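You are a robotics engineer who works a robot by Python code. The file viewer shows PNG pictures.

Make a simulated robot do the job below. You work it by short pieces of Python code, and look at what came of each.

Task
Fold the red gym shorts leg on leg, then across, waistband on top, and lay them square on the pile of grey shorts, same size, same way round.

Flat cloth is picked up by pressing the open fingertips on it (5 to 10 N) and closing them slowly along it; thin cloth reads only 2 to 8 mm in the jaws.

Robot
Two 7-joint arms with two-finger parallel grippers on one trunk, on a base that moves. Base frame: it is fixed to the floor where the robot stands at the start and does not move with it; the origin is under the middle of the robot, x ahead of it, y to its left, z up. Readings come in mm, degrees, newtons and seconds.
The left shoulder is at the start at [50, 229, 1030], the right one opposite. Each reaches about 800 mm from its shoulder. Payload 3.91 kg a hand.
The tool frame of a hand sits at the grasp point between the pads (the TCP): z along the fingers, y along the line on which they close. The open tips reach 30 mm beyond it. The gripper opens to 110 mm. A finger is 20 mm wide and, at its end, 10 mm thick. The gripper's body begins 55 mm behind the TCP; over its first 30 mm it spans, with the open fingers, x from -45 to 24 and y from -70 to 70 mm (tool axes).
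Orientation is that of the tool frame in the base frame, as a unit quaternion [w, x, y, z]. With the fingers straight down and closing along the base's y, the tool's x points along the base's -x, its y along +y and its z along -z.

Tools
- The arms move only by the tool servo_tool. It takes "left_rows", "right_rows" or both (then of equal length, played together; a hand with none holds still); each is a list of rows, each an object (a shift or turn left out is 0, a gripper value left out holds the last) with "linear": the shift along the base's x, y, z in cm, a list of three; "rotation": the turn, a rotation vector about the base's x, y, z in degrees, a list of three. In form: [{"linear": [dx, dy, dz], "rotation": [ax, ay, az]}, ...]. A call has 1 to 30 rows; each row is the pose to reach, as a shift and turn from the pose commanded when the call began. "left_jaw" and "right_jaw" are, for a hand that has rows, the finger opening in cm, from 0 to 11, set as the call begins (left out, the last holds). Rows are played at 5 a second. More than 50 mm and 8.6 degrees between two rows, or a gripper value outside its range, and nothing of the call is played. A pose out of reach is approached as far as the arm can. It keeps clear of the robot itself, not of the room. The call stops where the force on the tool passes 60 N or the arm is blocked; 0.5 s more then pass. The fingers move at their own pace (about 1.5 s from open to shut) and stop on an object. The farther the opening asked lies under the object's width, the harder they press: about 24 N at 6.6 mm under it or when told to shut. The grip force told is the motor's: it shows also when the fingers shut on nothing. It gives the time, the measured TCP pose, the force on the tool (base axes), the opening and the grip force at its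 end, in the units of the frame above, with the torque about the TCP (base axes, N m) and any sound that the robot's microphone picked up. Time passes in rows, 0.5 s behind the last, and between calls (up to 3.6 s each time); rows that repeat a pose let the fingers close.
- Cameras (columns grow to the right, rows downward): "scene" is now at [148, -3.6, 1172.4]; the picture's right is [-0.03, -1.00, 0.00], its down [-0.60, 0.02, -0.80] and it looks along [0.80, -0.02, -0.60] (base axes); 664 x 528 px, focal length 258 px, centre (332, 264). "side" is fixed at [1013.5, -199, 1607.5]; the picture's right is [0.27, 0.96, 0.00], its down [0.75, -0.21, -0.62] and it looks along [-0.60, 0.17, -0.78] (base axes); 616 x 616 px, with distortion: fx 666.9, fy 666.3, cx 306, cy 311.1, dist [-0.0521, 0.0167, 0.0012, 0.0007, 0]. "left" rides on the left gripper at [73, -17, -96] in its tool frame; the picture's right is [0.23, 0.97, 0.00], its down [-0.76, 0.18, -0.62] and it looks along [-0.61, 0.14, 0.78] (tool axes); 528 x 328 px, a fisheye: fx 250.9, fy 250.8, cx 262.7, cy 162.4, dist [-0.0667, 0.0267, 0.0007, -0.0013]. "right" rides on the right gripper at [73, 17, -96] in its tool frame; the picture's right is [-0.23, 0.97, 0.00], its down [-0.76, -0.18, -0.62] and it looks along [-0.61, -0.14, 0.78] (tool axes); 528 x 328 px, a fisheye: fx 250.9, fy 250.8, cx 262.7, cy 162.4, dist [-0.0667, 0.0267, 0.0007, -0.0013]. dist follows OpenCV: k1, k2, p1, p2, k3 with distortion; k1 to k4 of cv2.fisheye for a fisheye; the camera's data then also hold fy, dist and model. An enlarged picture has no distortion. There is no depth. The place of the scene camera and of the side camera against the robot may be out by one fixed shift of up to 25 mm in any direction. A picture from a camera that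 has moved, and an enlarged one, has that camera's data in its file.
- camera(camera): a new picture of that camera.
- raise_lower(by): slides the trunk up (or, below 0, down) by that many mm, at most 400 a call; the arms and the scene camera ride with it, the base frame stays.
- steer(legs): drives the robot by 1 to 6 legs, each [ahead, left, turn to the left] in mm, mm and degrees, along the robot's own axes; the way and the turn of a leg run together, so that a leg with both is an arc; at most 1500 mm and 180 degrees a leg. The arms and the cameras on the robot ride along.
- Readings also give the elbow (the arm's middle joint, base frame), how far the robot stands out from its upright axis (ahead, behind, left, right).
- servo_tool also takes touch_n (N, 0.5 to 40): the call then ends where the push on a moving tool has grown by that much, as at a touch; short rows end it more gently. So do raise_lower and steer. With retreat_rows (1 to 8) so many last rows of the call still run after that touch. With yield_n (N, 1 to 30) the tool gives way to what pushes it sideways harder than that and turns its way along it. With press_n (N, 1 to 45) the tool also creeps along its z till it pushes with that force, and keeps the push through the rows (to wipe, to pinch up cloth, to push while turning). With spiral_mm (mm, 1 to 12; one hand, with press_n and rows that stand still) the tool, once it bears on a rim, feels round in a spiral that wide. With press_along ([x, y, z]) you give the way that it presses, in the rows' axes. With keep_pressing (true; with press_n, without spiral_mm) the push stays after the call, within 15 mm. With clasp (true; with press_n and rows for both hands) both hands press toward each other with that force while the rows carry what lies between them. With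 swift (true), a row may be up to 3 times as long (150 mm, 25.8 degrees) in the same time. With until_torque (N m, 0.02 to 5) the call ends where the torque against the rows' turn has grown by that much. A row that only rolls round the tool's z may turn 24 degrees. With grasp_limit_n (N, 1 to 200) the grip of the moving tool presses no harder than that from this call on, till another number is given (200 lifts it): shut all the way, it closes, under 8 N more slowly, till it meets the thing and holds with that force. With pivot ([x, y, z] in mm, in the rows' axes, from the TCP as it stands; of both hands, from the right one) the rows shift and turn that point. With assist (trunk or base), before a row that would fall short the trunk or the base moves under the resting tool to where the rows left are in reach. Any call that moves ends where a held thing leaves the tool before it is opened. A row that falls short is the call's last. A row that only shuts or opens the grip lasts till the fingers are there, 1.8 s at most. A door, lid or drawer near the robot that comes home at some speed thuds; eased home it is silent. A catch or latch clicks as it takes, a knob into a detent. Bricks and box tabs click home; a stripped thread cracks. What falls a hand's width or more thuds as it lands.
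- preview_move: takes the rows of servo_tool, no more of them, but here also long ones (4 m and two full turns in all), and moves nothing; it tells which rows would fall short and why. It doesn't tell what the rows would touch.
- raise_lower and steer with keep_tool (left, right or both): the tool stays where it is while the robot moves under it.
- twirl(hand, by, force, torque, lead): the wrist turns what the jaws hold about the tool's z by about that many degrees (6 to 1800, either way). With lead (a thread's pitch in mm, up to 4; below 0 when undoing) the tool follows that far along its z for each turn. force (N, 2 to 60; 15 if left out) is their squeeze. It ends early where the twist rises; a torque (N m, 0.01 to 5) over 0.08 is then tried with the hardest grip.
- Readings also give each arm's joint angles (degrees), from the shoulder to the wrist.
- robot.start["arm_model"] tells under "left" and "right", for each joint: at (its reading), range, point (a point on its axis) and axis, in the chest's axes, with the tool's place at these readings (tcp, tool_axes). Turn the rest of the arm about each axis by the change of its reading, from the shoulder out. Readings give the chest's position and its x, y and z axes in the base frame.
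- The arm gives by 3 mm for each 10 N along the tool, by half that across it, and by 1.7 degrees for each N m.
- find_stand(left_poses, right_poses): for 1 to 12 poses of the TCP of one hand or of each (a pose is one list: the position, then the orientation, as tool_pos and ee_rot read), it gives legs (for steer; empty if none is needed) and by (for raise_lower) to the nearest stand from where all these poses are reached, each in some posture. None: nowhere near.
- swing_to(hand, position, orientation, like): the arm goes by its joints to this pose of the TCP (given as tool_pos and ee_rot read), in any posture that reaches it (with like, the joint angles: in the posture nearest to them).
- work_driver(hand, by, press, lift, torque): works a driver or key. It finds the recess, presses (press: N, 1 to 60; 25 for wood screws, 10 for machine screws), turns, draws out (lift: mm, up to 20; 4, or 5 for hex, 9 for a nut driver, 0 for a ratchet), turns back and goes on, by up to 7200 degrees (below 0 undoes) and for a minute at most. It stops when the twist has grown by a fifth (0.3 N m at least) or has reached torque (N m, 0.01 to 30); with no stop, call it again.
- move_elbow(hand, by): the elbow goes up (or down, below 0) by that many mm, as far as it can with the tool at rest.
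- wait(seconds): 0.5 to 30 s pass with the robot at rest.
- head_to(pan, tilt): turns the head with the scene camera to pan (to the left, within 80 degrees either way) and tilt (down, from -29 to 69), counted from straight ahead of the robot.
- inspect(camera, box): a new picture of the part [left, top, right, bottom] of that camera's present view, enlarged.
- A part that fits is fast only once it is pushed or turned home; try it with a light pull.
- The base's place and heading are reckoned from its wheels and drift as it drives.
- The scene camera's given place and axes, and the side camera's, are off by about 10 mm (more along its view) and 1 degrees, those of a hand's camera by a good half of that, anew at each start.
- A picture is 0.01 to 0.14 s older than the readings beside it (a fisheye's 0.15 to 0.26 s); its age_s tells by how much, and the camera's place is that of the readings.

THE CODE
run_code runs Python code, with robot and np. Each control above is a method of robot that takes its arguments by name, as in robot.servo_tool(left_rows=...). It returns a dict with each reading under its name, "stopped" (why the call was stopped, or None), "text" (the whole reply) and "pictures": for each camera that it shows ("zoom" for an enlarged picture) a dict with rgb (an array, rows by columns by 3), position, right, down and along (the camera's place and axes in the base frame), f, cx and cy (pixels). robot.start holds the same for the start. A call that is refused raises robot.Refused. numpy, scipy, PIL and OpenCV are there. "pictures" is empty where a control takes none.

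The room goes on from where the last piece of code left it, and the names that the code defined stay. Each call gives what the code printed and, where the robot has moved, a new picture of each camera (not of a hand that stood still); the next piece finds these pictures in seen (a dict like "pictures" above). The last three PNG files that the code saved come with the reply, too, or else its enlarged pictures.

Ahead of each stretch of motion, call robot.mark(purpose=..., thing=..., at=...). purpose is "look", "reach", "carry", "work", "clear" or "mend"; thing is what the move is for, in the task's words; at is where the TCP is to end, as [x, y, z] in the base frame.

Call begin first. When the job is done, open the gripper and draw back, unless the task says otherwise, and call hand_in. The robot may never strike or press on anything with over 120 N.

Request:
begin()

```text
The code runs in /workdir/runs/start0.
clock: 0.0
left_tool_pos: [394.6, 142.1, 1165.6]
left_ee_rot: [-0.001, -0.004, 1.0, -0.003]
left_wrist_force: [0.0, 0.0, 0.0]
left_wrist_torque: [0.0, 0.0, 0.0]
left_finger_gap: 110.0
left_finger_force: 0.1
left_joint angles: [153.3, 25.8, -120.9, 83.4, -36.2, 101.0, -132.4]
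left_elbow: [188.0, 348.1, 1281.1]
right_tool_pos: [316.3, -150.0, 1189.6]
right_ee_rot: [0.003, -0.001, 1.0, 0.0]
right_wrist_force: [0.0, 0.0, 0.0]
right_wrist_torque: [0.0, 0.0, 0.0]
right_finger_gap: 110.0
right_finger_force: 0.1
right_joint angles: [160.3, 32.6, -114.3, 93.7, -32.6, 105.6, -123.9]
right_elbow: [149.1, -379.9, 1281.9]
trunk travel left (down, up): [-250.0, 253.0]
robot x, y, heading: [-3.0, -4.2, -0.1]
stands out: [440.0, 300.0, 420.0, 450.0]
chest position: [-0.0, -0.0, 1029.9]
chest axes: [[1.0, 0.0, 0.0], [0.0, 1.0, 0.0], [0.0, 0.0, 1.0]]
head pan, tilt: [-1.7, 37.2]
at 0 s; pictures: scene, right, left, side
```

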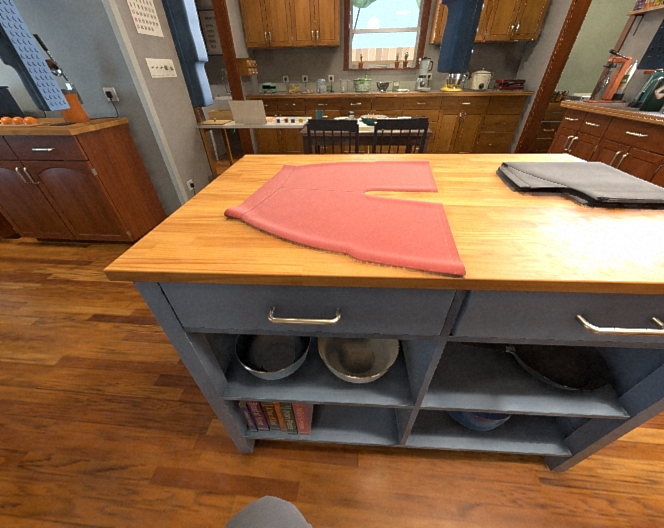

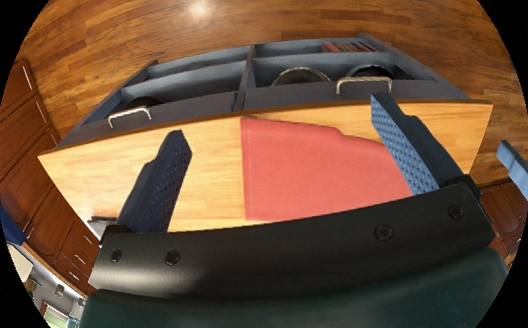

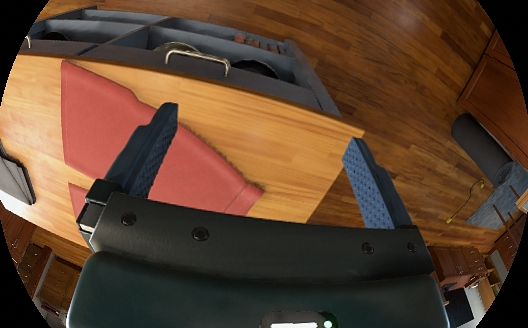

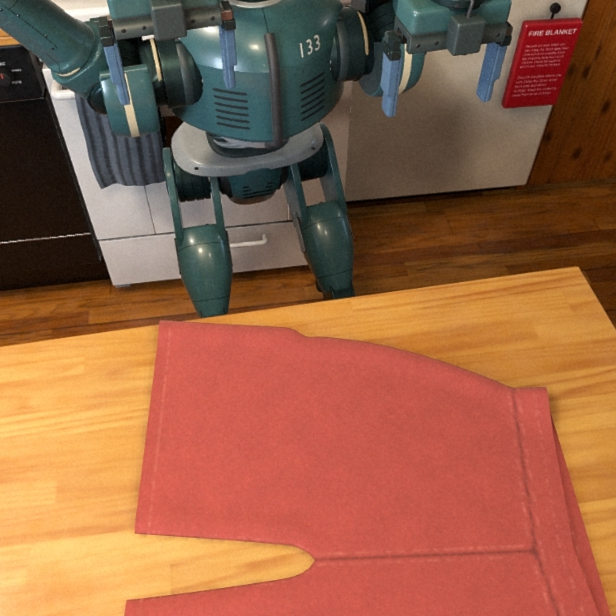

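```python
import numpy as np, cv2
from PIL import Image
print(robot.start.keys())
for k,v in robot.start['pictures'].items():
    print(k, {kk:(vv if kk!='rgb' else vv.shape) for kk,vv in v.items()})
print(robot.start['arm_model'])
a=robot.inspect(camera='scene', box=[200,130,490,300])
b=robot.inspect(camera='scene', box=[470,130,664,240])
print(a['text'])
print({kk:(vv if kk!='rgb' else vv.shape) for kk,vv in a['pictures']['zoom'].items()})
```

```text
dict_keys(['stopped', 'text', 'clock', 'left_tool_pos', 'left_ee_rot', 'left_wrist_force', 'left_wrist_torque', 'left_finger_gap', 'left_finger_force', 'left_joint angles', 'left_elbow', 'right_tool_pos', 'right_ee_rot', 'right_wrist_force', 'right_wrist_torque', 'right_finger_gap', 'right_finger_force', 'right_joint angles', 'right_elbow', 'trunk travel left (down, up)', 'robot x, y, heading', 'stands out', 'chest position', 'chest axes', 'head pan, tilt', 'pictures', 'arm_model'])
scene {'position': array([ 148. ,   -3.6, 1172.4]), 'right': array([-0.0303, -0.9995,  0.    ]), 'down': array([-0.604 ,  0.0183, -0.7968]), 'along': array([ 0.7964, -0.0241, -0.6043]), 'f': 258.3, 'cx': 332.0, 'cy': 264.0, 'age_s': 0.023, 'rgb': (528, 664, 3)}
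right {'position': array([ 242.4, -133.8, 1284.1]), 'right': array([2.246e-01, 9.744e-01, 7.000e-04]), 'down': array([ 0.7598, -0.1757,  0.6259]), 'along': array([ 0.6101, -0.14  , -0.7798]), 'f': 250.9, 'cx': 262.7, 'cy': 162.4, 'fy': 250.8, 'dist': array([-0.0667,  0.0267,  0.0007, -0.0013]), 'model': 'fisheye', 'age_s': 0.211, 'rgb': (328, 528, 3)}
left {'position': array([ 322.3,  125.7, 1261.3]), 'right': array([-0.2362,  0.9717, -0.0056]), 'down': array([0.7613, 0.1886, 0.6204]), 'along': array([ 0.6039,  0.1424, -0.7843]), 'f': 250.9, 'cx': 262.7, 'cy': 162.4, 'fy': 250.8, 'dist': array([-0.0667,  0.0267,  0.0007, -0.0013]), 'model': 'fisheye', 'age_s': 0.193, 'rgb': (328, 528, 3)}
side {'position': array([1013.5, -199. , 1607.5]), 'right': array([0.2714, 0.9625, 0.    ]), 'down': array([ 0.753 , -0.2123, -0.6228]), 'along': array([-0.5994,  0.169 , -0.7824]), 'f': 666.9, 'cx': 306.0, 'cy': 311.1, 'fy': 666.3, 'dist': array([-0.0521,  0.0167,  0.0012,  0.0007,  0.    ]), 'model': 'radial', 'age_s': 0.047, 'rgb': (616, 616, 3)}
{'left': {'at': [153.33, 25.76, -120.88, 83.38, -36.24, 101.0, -132.39], 'range': [[-66.0, 170.0], [-23.0, 147.0], [-147.0, 147.0], [2.0, 144.0], [-164.0, 164.0], [-115.0, 115.0], [-172.0, 172.0]], 'point': [[50.0, 164.6, 0.0], [50.0, 229.0, 0.0], [87.6, 269.4, 74.8], [187.8, 348.3, 251.5], [258.6, 289.8, 286.0], [395.0, 143.4, 325.8], [394.9, 143.0, 270.8]], 'axis': [[0.0, -1.0, 0.0], [-0.8936, 0.0, 0.4488], [-0.4042, -0.4346, -0.8048], [0.6668, 0.4623, -0.5846], [-0.6685, 0.7177, -0.195], [0.7325, 0.6808, -0.0059], [0.0014, 0.0071, 1.0]], 'slides': [False, False, False, False, False, False, False], 'tcp': [394.7, 142.1, 135.8], 'tool_axes': [[-1.0, -0.0089, 0.0015], [-0.0089, 0.9999, -0.0071], [-0.0014, -0.0071, -1.0]]}, 'right': {'at': [160.33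, 32.56, -114.33, 93.71, -32.62, 105.62, -123.85], 'range': [[-66.0, 170.0], [-23.0, 147.0], [-147.0, 147.0], [2.0, 144.0], [-164.0, 164.0], [-115.0, 115.0], [-172.0, 172.0]], 'point': [[50.0, -164.6, 0.0], [50.0, -229.0, 0.0], [76.4, -279.1, 73.8], [149.0, -380.5, 252.5], [206.6, -313.3, 294.8], [315.4, -149.9, 350.1], [315.7, -149.9, 295.1]], 'axis': [[0.0, -1.0, 0.0], [0.9416, 0.0, -0.3366], [0.2837, -0.5382, 0.7936], [-0.7834, 0.3472, 0.5155], [0.5335, 0.8012, 0.2711], [-0.8317, 0.5552, -0.0041], [0.0045, -0.0007, -1.0]], 'slides': [False, False, False, False, False, False, False], 'tcp': [316.3, -150.0, 160.1], 'tool_axes': [[-1.0, -0.0022, -0.0045], [-0.0022, 1.0, -0.0007], [0.0045, -0.0007, -1.0]]}}
2.29 times; it has an f, cx and cy of its own
{'position': array([ 148. ,   -3.6, 1172.4]), 'right': array([-0.0303, -0.9995,  0.    ]), 'down': array([-0.604 ,  0.0183, -0.7968]), 'along': array([ 0.7964, -0.0241, -0.6043]), 'f': 591.4, 'cx': 302.2, 'cy': 376.2, 'age_s': 0.023, 'rgb': (528, 664, 3)}
at 0 s; pictures: 002_zoom.png, 003_zoom.png
```

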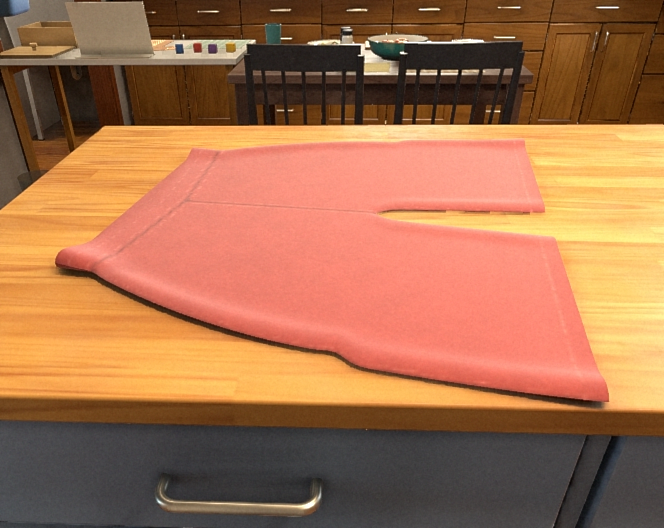

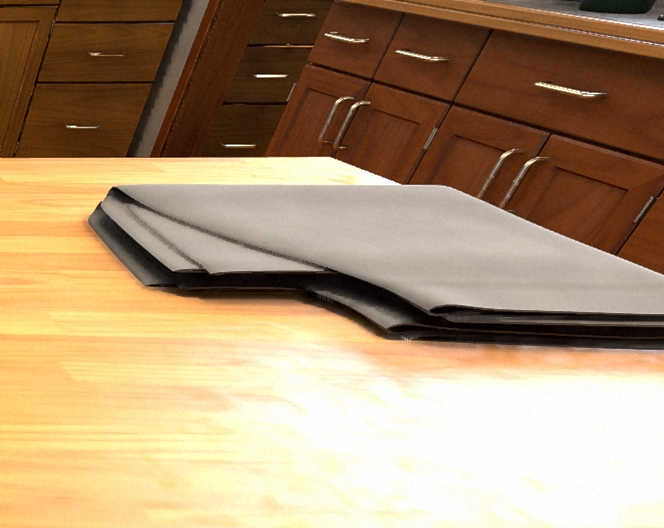

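```python
def ray(p,u,v):
    f=p['f']; fy=p.get('fy',f)
    m=p.get('model')
    K=np.array([[f,0,p['cx']],[0,fy,p['cy']],[0,0,1.]])
    pt=np.array([[[u,v]]],float)
    if m=='fisheye':
        x,y=cv2.fisheye.undistortPoints(pt,K,np.array(p['dist'],float).reshape(4,1))[0,0]
    elif m=='radial':
        x,y=cv2.undistortPoints(pt,K,np.array(p['dist'],float))[0,0]
    else:
        x,y=(u-p['cx'])/f,(v-p['cy'])/fy
    d=np.array(p['right'])*x+np.array(p['down'])*y+np.array(p['along'])
    return np.array(p['position'],float), d/np.linalg.norm(d)
def onz(p,u,v,z):
    o,d=ray(p,u,v); return o+d*(z-o[2])/d[2]
def proj(p,P):
    P=np.atleast_2d(np.array(P,float))-p['position']
    c=np.stack([P@p['right'],P@p['down'],P@p['along']],1)
    f=p['f']; fy=p.get('fy',f); m=p.get('model')
    x=c[:,0]/c[:,2]; y=c[:,1]/c[:,2]
    if m=='fisheye':
        r=np.hypot(c[:,0],c[:,1]); th=np.arctan2(r,c[:,2]); k=p['dist']
        td=th*(1+k[0]*th**2+k[1]*th**4+k[2]*th**6+k[3]*th**8)
        x=c[:,0]/np.maximum(r,1e-9)*td; y=c[:,1]/np.maximum(r,1e-9)*td
    elif m=='radial':
        k1,k2,p1,p2,k3=p['dist']; r2=x*x+y*y; s=1+k1*r2+k2*r2**2+k3*r2**3
        x,y=x*s+2*p1*x*y+p2*(r2+2*x*x), y*s+p1*(r2+2*y*y)+2*p2*x*y
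    uv=np.stack([x*f+p['cx'],y*fy+p['cy']],1)
    uv[c[:,2]<=1]=-1e4
    return uv
def tri(*obs):
    A=np.zeros((3,3)); b=np.zeros(3); rs=[]
    for p,u,v in obs:
        o,d=ray(p,u,v); M=np.eye(3)-np.outer(d,d); A+=M; b+=M@o; rs.append((o,M))
    X=np.linalg.solve(A,b)
    return X.round(1),[round(float(np.linalg.norm(M@(X-o))),1) for o,M in rs]
def topview(p,z,x0,x1,y0,y1,s=1.0,grid=50,name=None):
    # picture: up = +x, left = +y
    H=int((x1-x0)*s); W=int((y1-y0)*s)
    xs=x1-(np.arange(H)+.5)/s; ys=y1-(np.arange(W)+.5)/s
    X,Y=np.meshgrid(xs,ys,indexing='ij')
    uv=proj(p,np.stack([X.ravel(),Y.ravel(),np.full(X.size,z)],1)).astype(np.float32)
    im=cv2.remap(np.ascontiguousarray(p['rgb']),uv[:,0].reshape(H,W),uv[:,1].reshape(H,W),cv2.INTER_CUBIC)
    if grid:
        ov=im.copy()
        for x in np.arange(np.ceil(x0/grid)*grid,x1,grid):
            r=int((x1-x)*s); cv2.line(ov,(0,r),(W,r),(0,0,255),1); cv2.putText(im,str(int(x)),(2,r-2),0,0.4,(0,0,0),1); cv2.putText(ov,str(int(x)),(2,r-2),0,0.4,(0,0,0),1)
        for y in np.arange(np.ceil(y0/grid)*grid,y1,grid):
            c=int((y1-y)*s); cv2.line(ov,(c,0),(c,H),(0,0,255),1); cv2.putText(im,str(int(y)),(c+2,12),0,0.4,(0,0,0),1); cv2.putText(ov,str(int(y)),(c+2,12),0,0.4,(0,0,0),1)
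        im=cv2.addWeighted(im,0.75,ov,0.25,0)
    if name: Image.fromarray(im).save(name)
    return im
S=robot.start['pictures']; Z=a['pictures']['zoom']
print('hem near outer',tri((Z,608,401),(S['side'],160,321)))
print('hem near inner',tri((Z,556,237),(S['side'],135,532)))
print('crotch',tri((Z,378,212),(S['side'],315,560)))
print('hem far inner',tri((Z,545,211),(S['side'],126,600)))
print('waist near',tri((Z,56,262),(S['side'],547,388)))
print('table corner',tri((S['scene'],104,270),(S['side'],578,267)))
print('seam/waistband',tri((Z,187,201),(S['side'],534,549)))
print('hem near outer, hands',tri((S['right'],241,117),(S['left'],62,60)))
print('table corner, hands',tri((S['right'],493,104),(S['left'],365,131)))
print('all', tri((Z,608,401),(S['side'],160,321),(S['right'],241,117),(S['left'],62,60)))
```

```text
hem near outer (array([ 452.6, -231.1,  915.6]), [8.6, 8.6])
hem near inner (array([ 724.3, -297. ,  913.9]), [8.1, 8.1])
crotch (array([ 800.6, -119.8,  911. ]), [9.2, 9.2])
hem far inner (array([ 792.5, -311.9,  915.6]), [10.3, 10.3])
waist near (array([674.8, 211.2, 912.5]), [7.1, 7.1])
table corner (array([496.1, 360.3, 901.3]), [6.0, 6.0])
seam/waistband (array([849.5, 106.5, 905.8]), [8.7, 8.7])
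hem near outer, hands (array([ 441.4, -217.3,  908. ]), [8.8, 8.8])
table corner, hands (array([467.3, 326.7, 940.1]), [1.4, 1.4])
all (array([ 445.4, -224.7,  909.3]), [9.9, 14.5, 15.4, 5.6])
at 0 s; pictures: none, as the robot has not moved
```

```python
im=topview(Z,905,380,1200,-450,400,s=1.0,name='top_red.png')
robot.mark(purpose='look',thing='pile of grey shorts',at=[850,-700,920])
r=robot.head_to(pan=-35,tilt=25)
print(r['text'])
```

```text
clock: 1.4
left_tool_pos: [394.6, 142.1, 1165.6]
left_ee_rot: [-0.001, -0.004, 1.0, -0.003]
left_wrist_force: [0.0, 0.1, -0.1]
left_wrist_torque: [-0.02, 0.0, 0.0]
left_finger_gap: 110.0
left_finger_force: 0.1
left_joint angles: [153.3, 25.8, -120.9, 83.4, -36.2, 101.0, -132.4]
left_elbow: [188.0, 348.1, 1281.1]
right_tool_pos: [316.3, -150.0, 1189.6]
right_ee_rot: [0.003, -0.001, 1.0, 0.0]
right_wrist_force: [0.2, -0.3, 0.2]
right_wrist_torque: [0.04, 0.03, 0.0]
right_finger_gap: 110.0
right_finger_force: 0.1
right_joint angles: [160.3, 32.6, -114.3, 93.7, -32.6, 105.6, -123.9]
right_elbow: [149.1, -379.9, 1281.9]
trunk travel left (down, up): [-250.0, 253.0]
robot x, y, heading: [-3.0, -4.2, -0.1]
stands out: [440.0, 300.0, 420.0, 450.0]
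chest position: [-0.0, -0.0, 1029.9]
chest axes: [[1.0, 0.0, 0.0], [0.0, 1.0, 0.0], [0.0, 0.0, 1.0]]
head pan, tilt: [-35.0, 25.0]
at 1 s; pictures: scene, side, top_red.png
```

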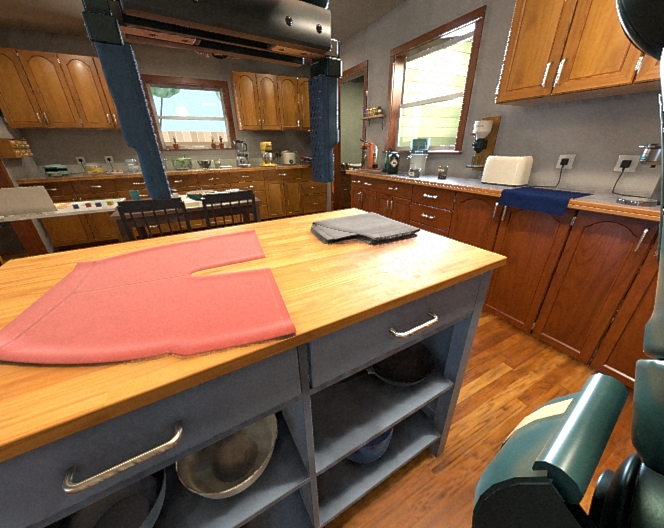

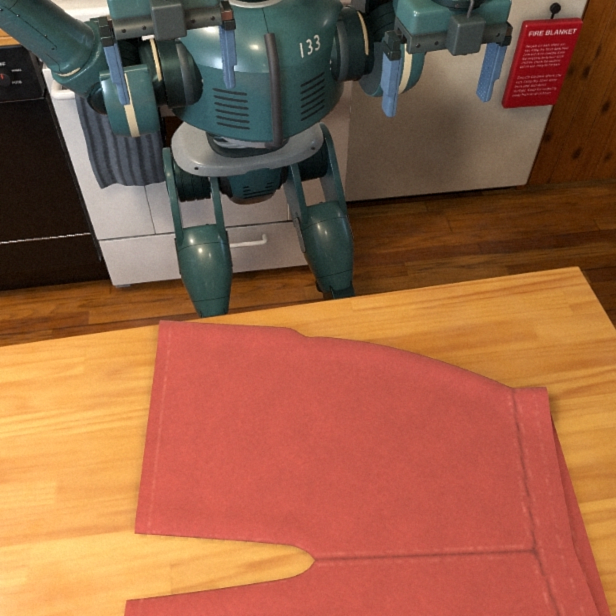

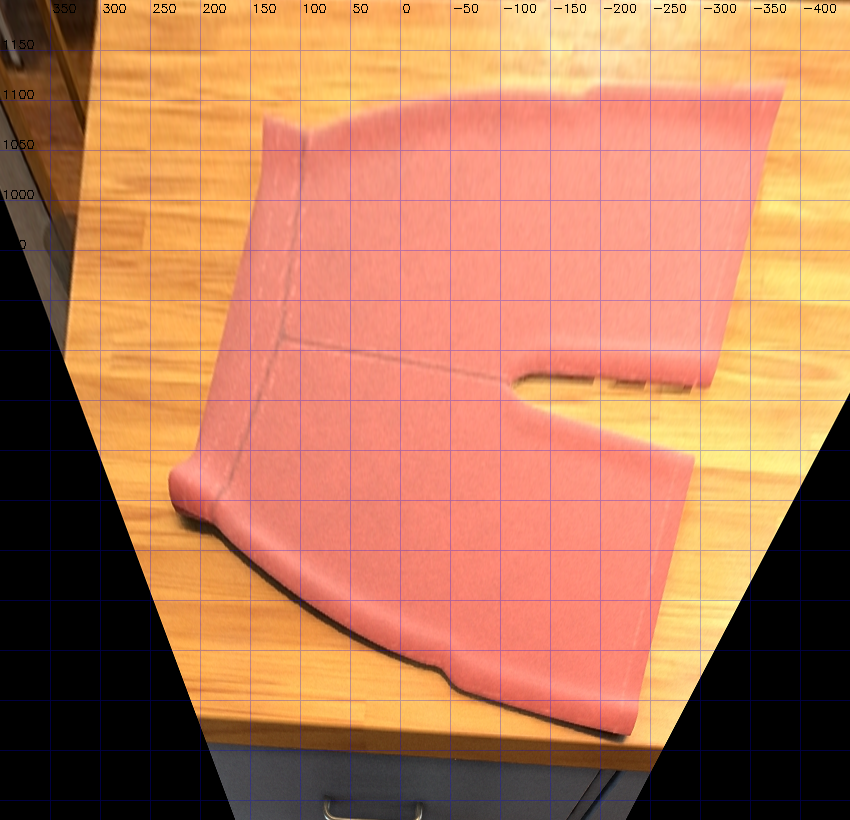

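```python
S1=dict(seen)
b=robot.inspect(camera='scene', box=[300,185,425,265])
Zp=b['pictures']['zoom']
Image.fromarray(Zp['rgb']).save('pile_zoom.png')
im=topview(Zp,925,550,1250,-1100,-400,s=1.2,name='top_pile.png')
im=topview(S1['scene'],905,350,1350,-1200,400,s=0.6,grid=100,name='top_all.png')
```

```text
at 1 s; pictures: pile_zoom.png, top_pile.png, top_all.png
```

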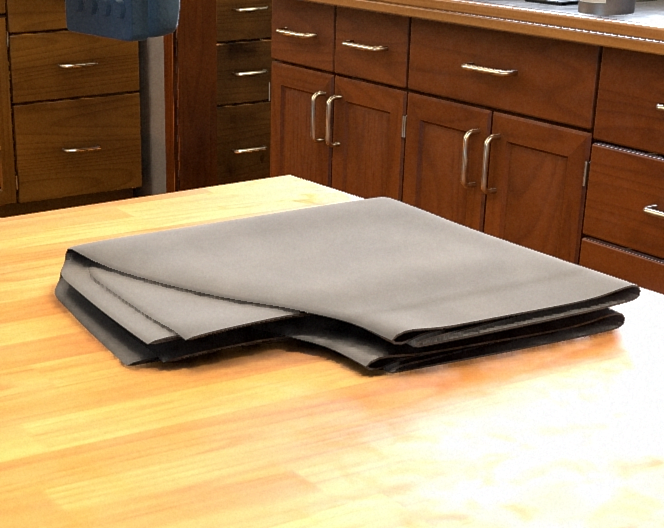

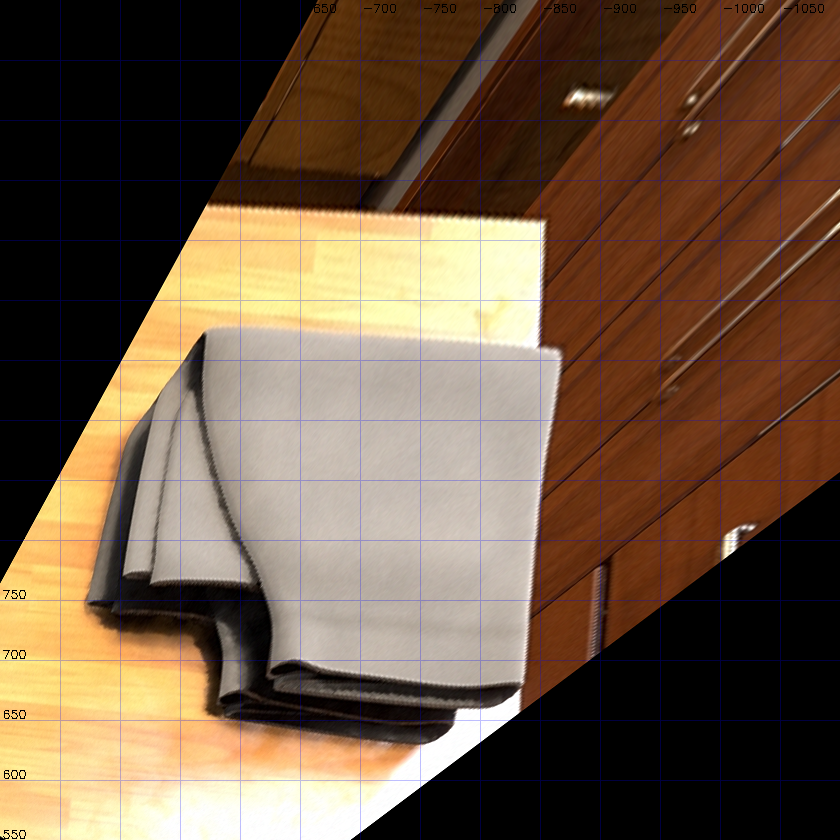

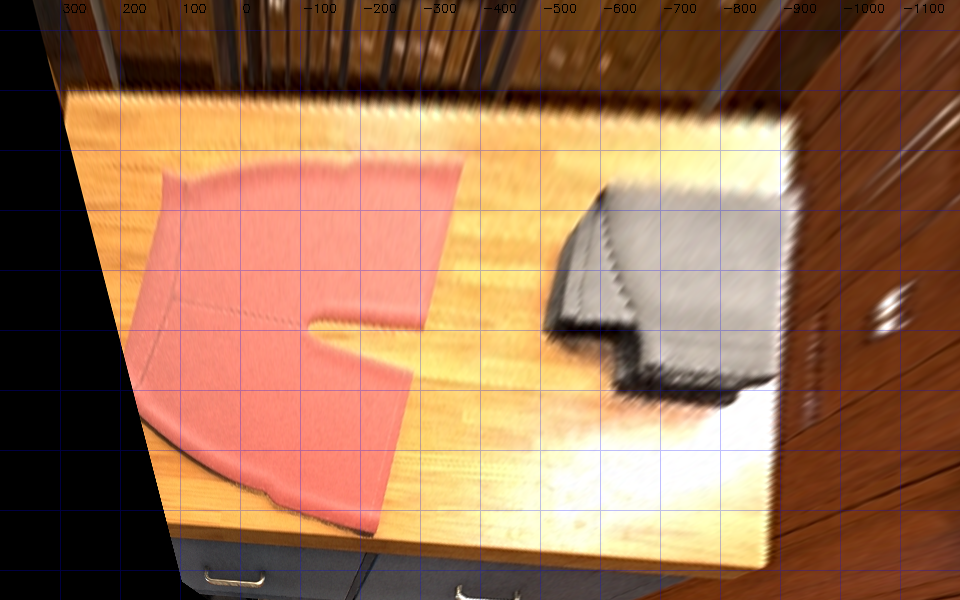

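```python
from scipy.spatial.transform import Rotation as R
def q2R(q): return R.from_quat([q[1],q[2],q[3],q[0]])
def R2q(r):
    x,y,z,w=r.as_quat(); return [float(w),float(x),float(y),float(z)]
R0=q2R([0,0,1,0])
def ori(yaw=0,tilt=0,tdir=0):
    # yaw about base z; then fingers lean by tilt toward heading tdir
    ax=np.array([np.sin(np.radians(tdir)),-np.cos(np.radians(tdir)),0])
    return R.from_rotvec(ax*np.radians(tilt))*R.from_euler('z',yaw,degrees=True)*R0
def pose(p,r): return [float(v) for v in p]+R2q(r)
print(ori(0,45,0).apply([0,0,1]))
for x in [650,750,800,850,900,950,1000,1050]:
  for t in [0,30,50,70]:
    try:
        r=robot.find_stand(left_poses=[pose([x,120,930],ori(0,t,0))])
        print(x,t,r['text'].replace('\n',' | '))
    except Exception as e: print(x,t,'ERR',e)
z=robot.inspect(camera='side',box=[100,0,420,340])
```

```text
[ 0.70710678  0.         -0.70710678]
650 0 legs: [[150.0, 0.0, 0.0]] | by: 0.0
650 30 legs: [[75.0, 0.0, 0.0]] | by: 0.0
650 50 legs: [] | by: 0.0
650 70 legs: [] | by: 0.0
750 0 legs: [[150.0, -75.0, 0.0], [0.0, 0.0, -15.0]] | by: 100.0
750 30 legs: [[150.0, 0.0, 0.0]] | by: 0.0
750 50 legs: [[75.0, 0.0, 0.0]] | by: 0.0
750 70 legs: [[75.0, 0.0, 0.0]] | by: 0.0
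800 0 legs: [[150.0, -75.0, 0.0], [0.0, 0.0, -30.0]] | by: 100.0
800 30 legs: [[150.0, 0.0, 0.0], [0.0, 0.0, -15.0]] | by: 0.0
800 50 legs: [[150.0, 0.0, 0.0]] | by: 0.0
800 70 legs: [[150.0, 0.0, 0.0]] | by: 0.0
850 0 legs: [[150.0, 0.0, 0.0], [0.0, 0.0, -60.0]] | by: 0.0
850 30 legs: [[150.0, 0.0, 0.0], [0.0, 0.0, -30.0]] | by: 0.0
850 50 legs: [[150.0, 0.0, 0.0], [0.0, 0.0, -15.0]] | by: 0.0
850 70 legs: [[150.0, 0.0, 0.0]] | by: 0.0
900 0 legs: [[150.0, 0.0, 0.0], [0.0, 0.0, -60.0]] | by: 100.0
900 30 legs: [[150.0, -75.0, 0.0], [0.0, 0.0, -30.0]] | by: 0.0
900 50 legs: [[150.0, -75.0, 0.0], [0.0, 0.0, -15.0]] | by: 0.0
900 70 legs: [[150.0, 0.0, 0.0], [0.0, 0.0, -15.0]] | by: 0.0
950 0 legs: [[150.0, 0.0, 0.0], [0.0, 0.0, -60.0]] | by: 100.0
950 30 legs: [[150.0, 0.0, 0.0], [0.0, 0.0, -60.0]] | by: 0.0
950 50 legs: [[150.0, -75.0, 0.0], [0.0, 0.0, -30.0]] | by: 0.0
950 70 legs: [[150.0, 0.0, 0.0], [0.0, 0.0, -30.0]] | by: 0.0
1000 0 legs: [[525.0, 675.0, 0.0], [0.0, 0.0, -90.0]] | by: 100.0
1000 30 legs: [[150.0, 0.0, 0.0], [0.0, 0.0, -60.0]] | by: 0.0
1000 50 legs: [[150.0, 0.0, 0.0], [0.0, 0.0, -60.0]] | by: 0.0
1000 70 legs: [[150.0, 0.0, 0.0], [0.0, 0.0, -60.0]] | by: 0.0
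1050 0 legs: None | by: None
1050 30 legs: [[150.0, 150.0, 0.0], [0.0, 0.0, -90.0]] | by: 0.0
1050 50 legs: [[150.0, 0.0, 0.0], [0.0, 0.0, -60.0]] | by: 0.0
1050 70 legs: [[150.0, 0.0, 0.0], [0.0, 0.0, -60.0]] | by: 0.0
at 1 s; pictures: scene, side, 039_zoom.png
```

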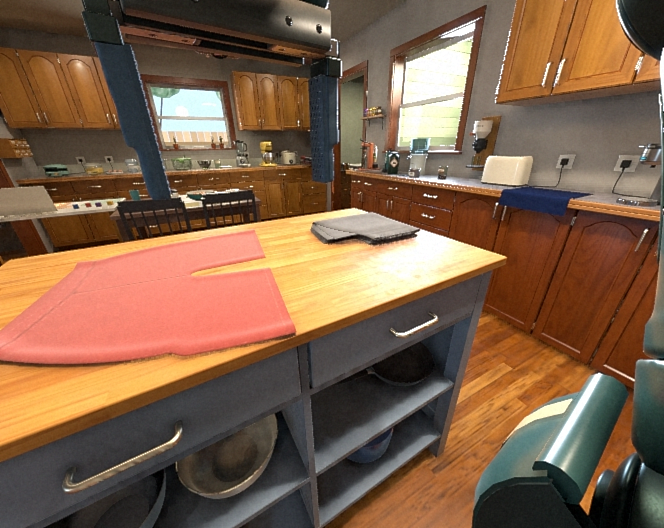

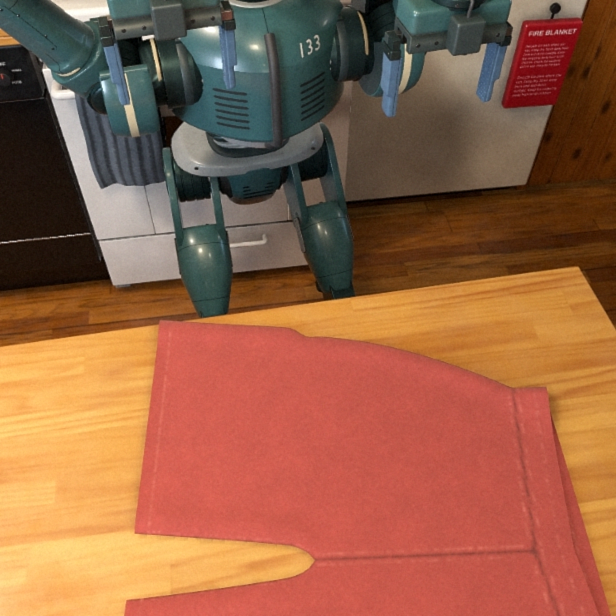

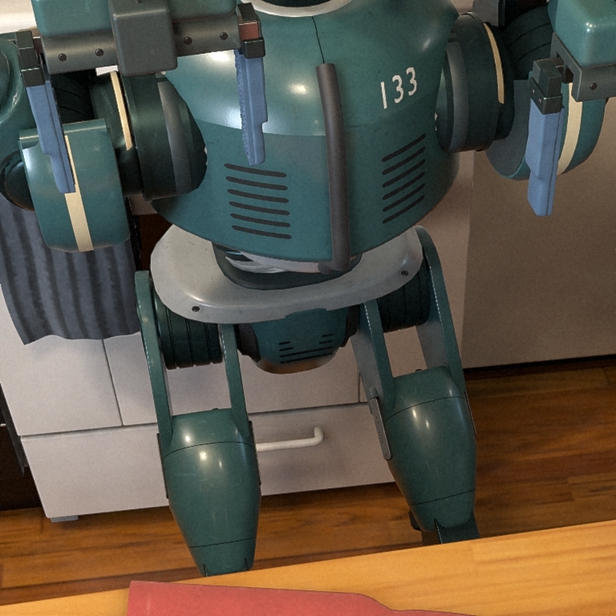

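```python
p=S1['scene']
for nm,(u,v) in dict(cab1=(482,313),cab2=(530,338),cab3=(590,370),isl_leg=(437,457)).items():
    print(nm,onz(p,u,v,0).round())
print('table corners',[onz(p,u,v,905).round() for u,v in [(507,257),(354,208)]])
for nm,L,Rr in [('right end',[pose([920,-810,990],ori(0)),pose([660,-810,1230],ori(0))],[pose([930,-580,990],ori(0)),pose([660,-580,1230],ori(0))]),
               ('right end b',[pose([920,-810,990],ori(90)),pose([660,-810,1230],ori(90))],[pose([930,-580,990],ori(90)),pose([660,-580,1230],ori(90))]),
               ('swap',[pose([930,-580,990],ori(90)),pose([660,-580,1230],ori(90))],[pose([920,-810,990],ori(90)),pose([660,-810,1230],ori(90))]),
               ('far side',[pose([1100,-350,930],ori(180))],[pose([1060,120,930],ori(180))]),
               ('near 30',[pose([930,-580,990],ori(0,30))],[pose([920,-810,990],ori(0,30))]),
               ('near 50',[pose([930,-580,990],ori(0,50))],[pose([920,-810,990],ori(0,50))]),
               ]:
    r=robot.find_stand(left_poses=L,right_poses=Rr); print(nm,r['text'].replace('\n',' | '))
im=topview(p,0,-400,2600,-2600,400,s=0.3,grid=200,name='floor.png')
z1=robot.inspect(camera='scene',box=[305,205,375,255]); Image.fromarray(z1['pictures']['zoom']['rgb']).save('p1.png')
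z2=robot.inspect(camera='scene',box=[355,205,425,255]); Image.fromarray(z2['pictures']['zoom']['rgb']).save('p2.png')
```

```text
cab1 [  829. -1991.     0.]
cab2 [  493. -1970.     0.]
cab3 [  177. -1944.     0.]
isl_leg [ 408. -807.    0.]
table corners [array([ 403., -873.,  905.]), array([1136., -911.,  905.])]
right end legs: None | by: None
right end b legs: None | by: None
swap legs: None | by: None
far side legs: None | by: None
near 30 legs: None | by: None
near 50 legs: None | by: None
at 1 s; pictures: scene, side, floor.png, p1.png, p2.png
```

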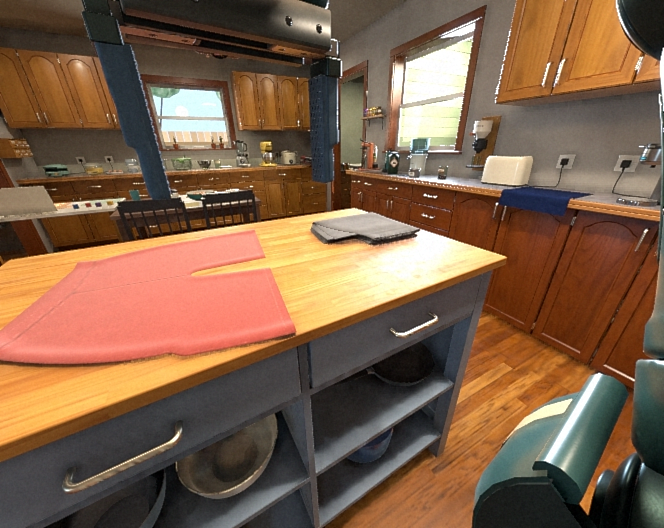

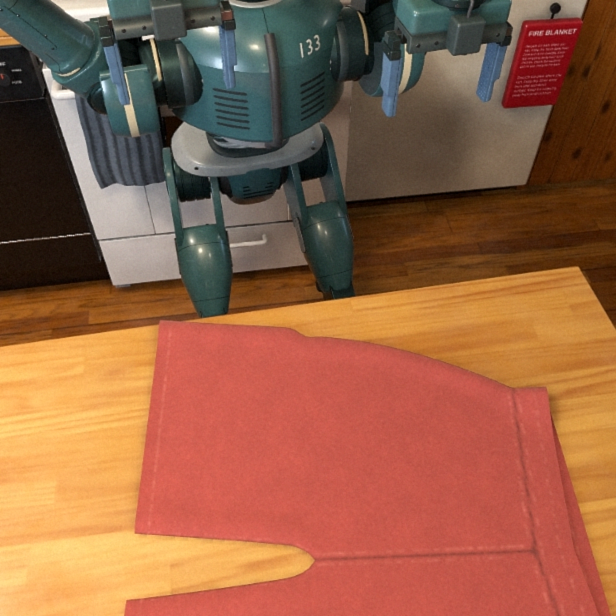

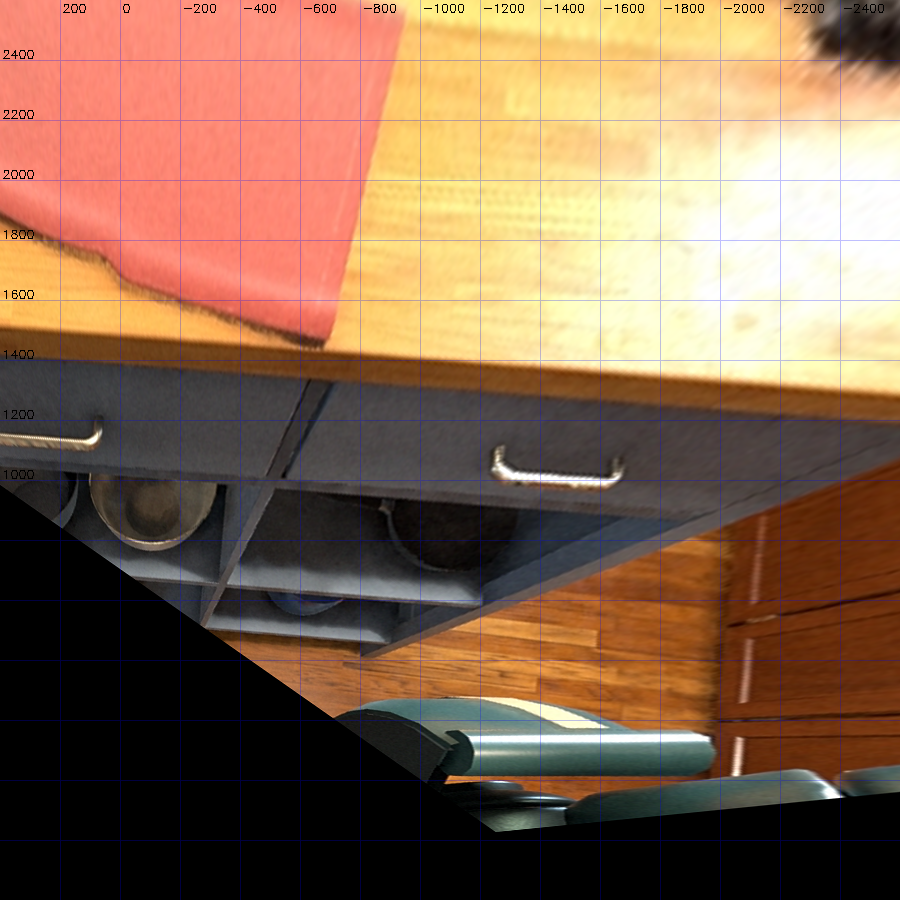

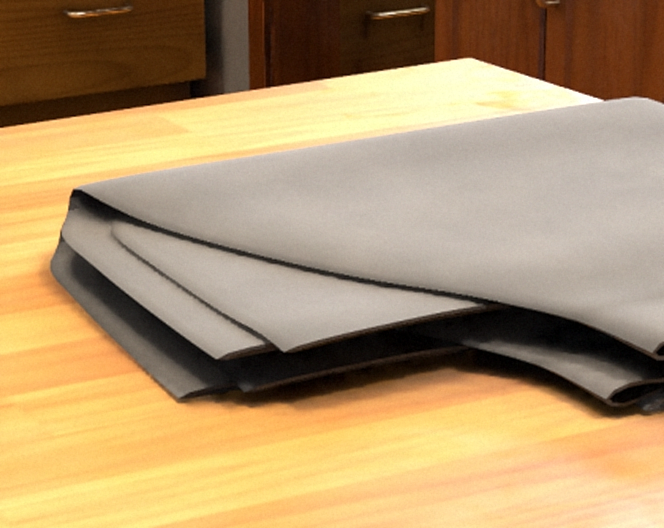

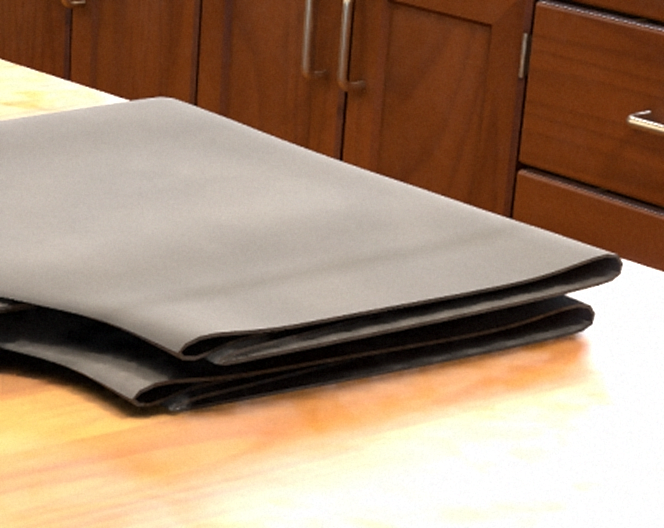

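```python
st=robot.start
def tips(rd,hand):
    P=np.array(rd[hand+'_tool_pos']); Rr=q2R(rd[hand+'_ee_rot']); g=rd[hand+'_finger_gap']/2
    out=[]
    for s in (-1,1):
        out.append(P+Rr.apply([[-10,s*g,30],[10,s*g,30],[10,s*(g+10),30],[-10,s*(g+10),30]]))
    return out
def draw(p,polys,name,up=1,col=(255,255,0)):
    im=np.ascontiguousarray(p['rgb']).copy()
    if up!=1: im=cv2.resize(im,None,fx=up,fy=up,interpolation=cv2.INTER_CUBIC)
    for P in polys:
        uv=(proj(p,P)+0.5)*up-0.5
        if np.abs(uv).max()>9000: continue
        if len(uv)==1: cv2.circle(im,tuple(np.round(uv[0]).astype(int)),3,col,1)
        else: cv2.polylines(im,[np.round(uv).astype(np.int32)],True,col,1)
    if name: Image.fromarray(im).save(name)
    return im
zs1=robot.inspect(camera='side',box=[90,0,260,150])['pictures']['zoom']
zs2=robot.inspect(camera='side',box=[360,0,530,150])['pictures']['zoom']
zc=robot.inspect(camera='scene',box=[110,100,370,260])['pictures']['zoom']
T=tips(st,'left')+tips(st,'right')
A=draw(zs1,T,None);B=draw(zs2,T,None)
Image.fromarray(np.hstack([A,B])).save('c1.png')
draw(zc,T,'c2.png')
draw(S['scene'],T,'c3.png',up=2)
for nm,p in dict(zs1=zs1,zs2=zs2,zc=zc,s0=S['scene']).items():
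    print(nm,[proj(p,t.mean(0)).round(1).tolist() for t in T])
```

```text
zs1 [[[1087.9, 442.1]], [[1416.7, 385.2]], [[163.4, 386.8]], [[526.4, 329.2]]]
zs2 [[[116.1, 442.8]], [[445.5, 385.9]], [[-809.7, 387.4]], [[-446.1, 329.7]]]
zc [[[-747.0, 500.4]], [[-2677.6, 778.7]], [[588.5, 299.6]], [[192.2, 349.7]]]
s0 [[[221.2, 122.6]], [[74.4, 124.5]], [[685.6, 96.3]], [[477.9, 96.9]]]
at 1 s; pictures: c1.png, c2.png, c3.png
```

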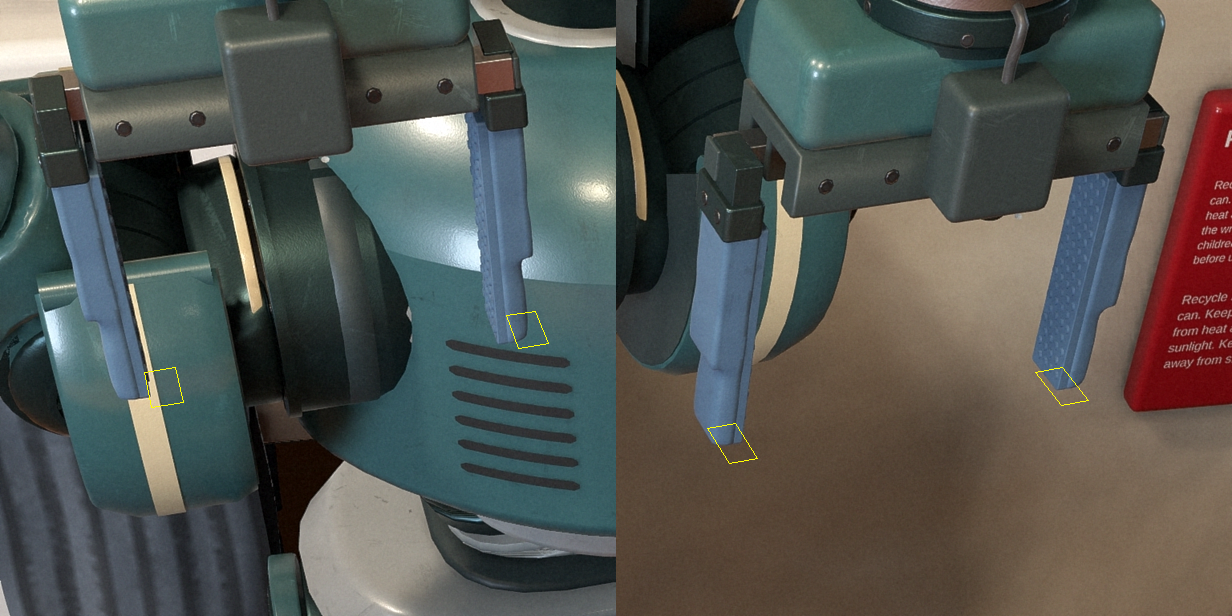

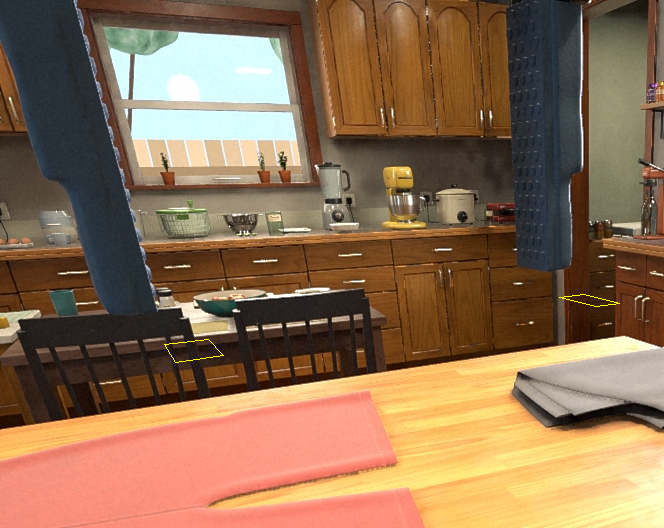

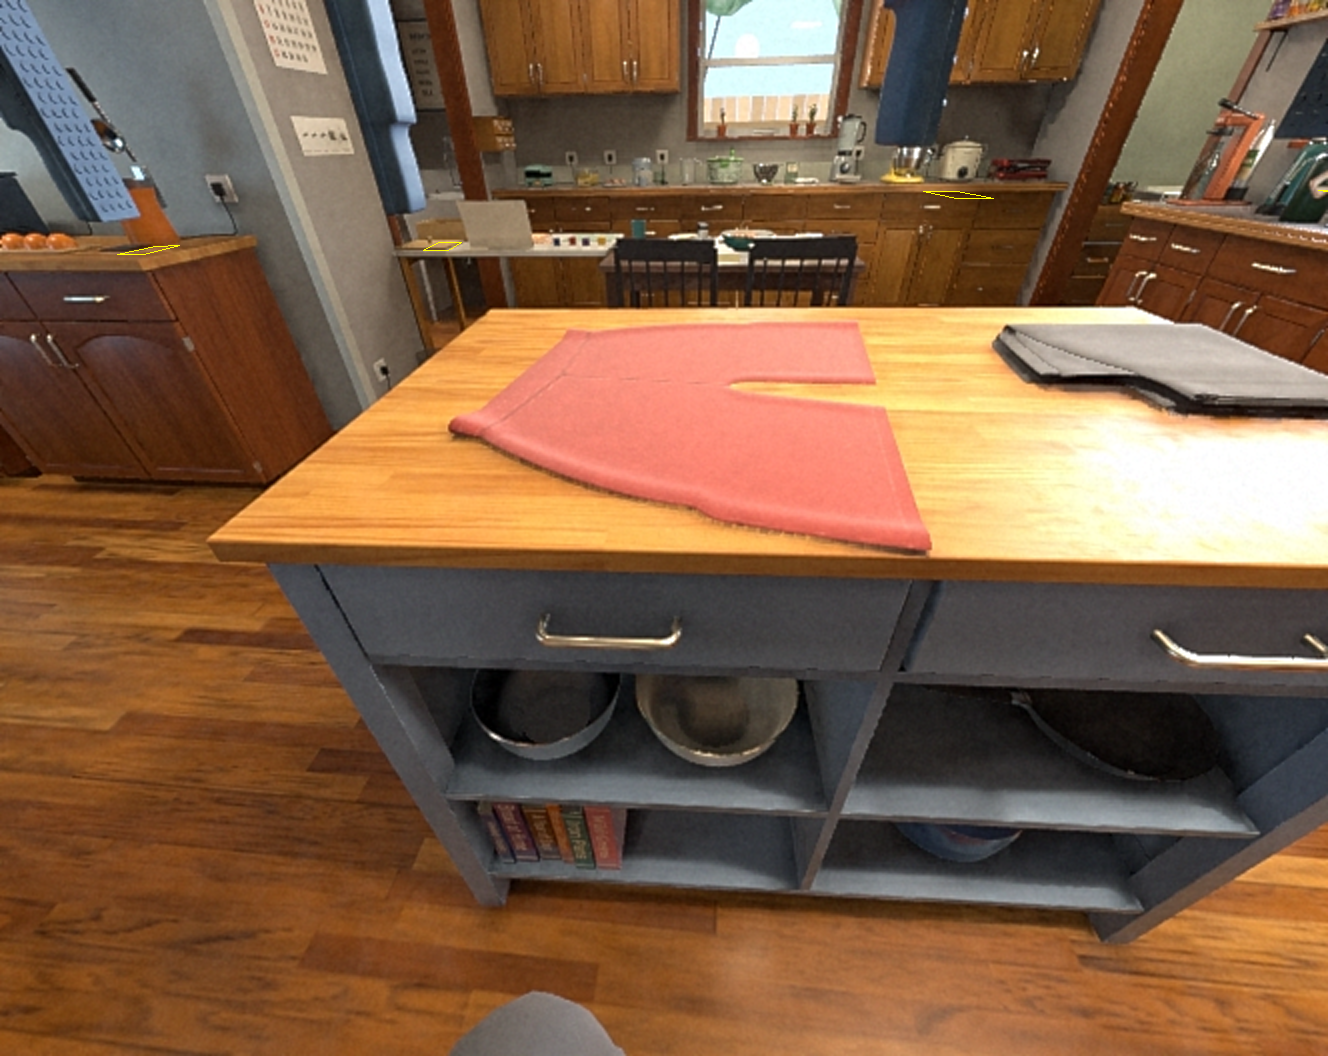

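```python
draw(S['left'],tips(st,'left'),'l.png',up=2.5)
draw(S['right'],tips(st,'right'),'r.png',up=2.5)
draw(S['side'],[],'s.png',up=2)
```

```text
at 1 s; pictures: l.png, r.png, s.png
```

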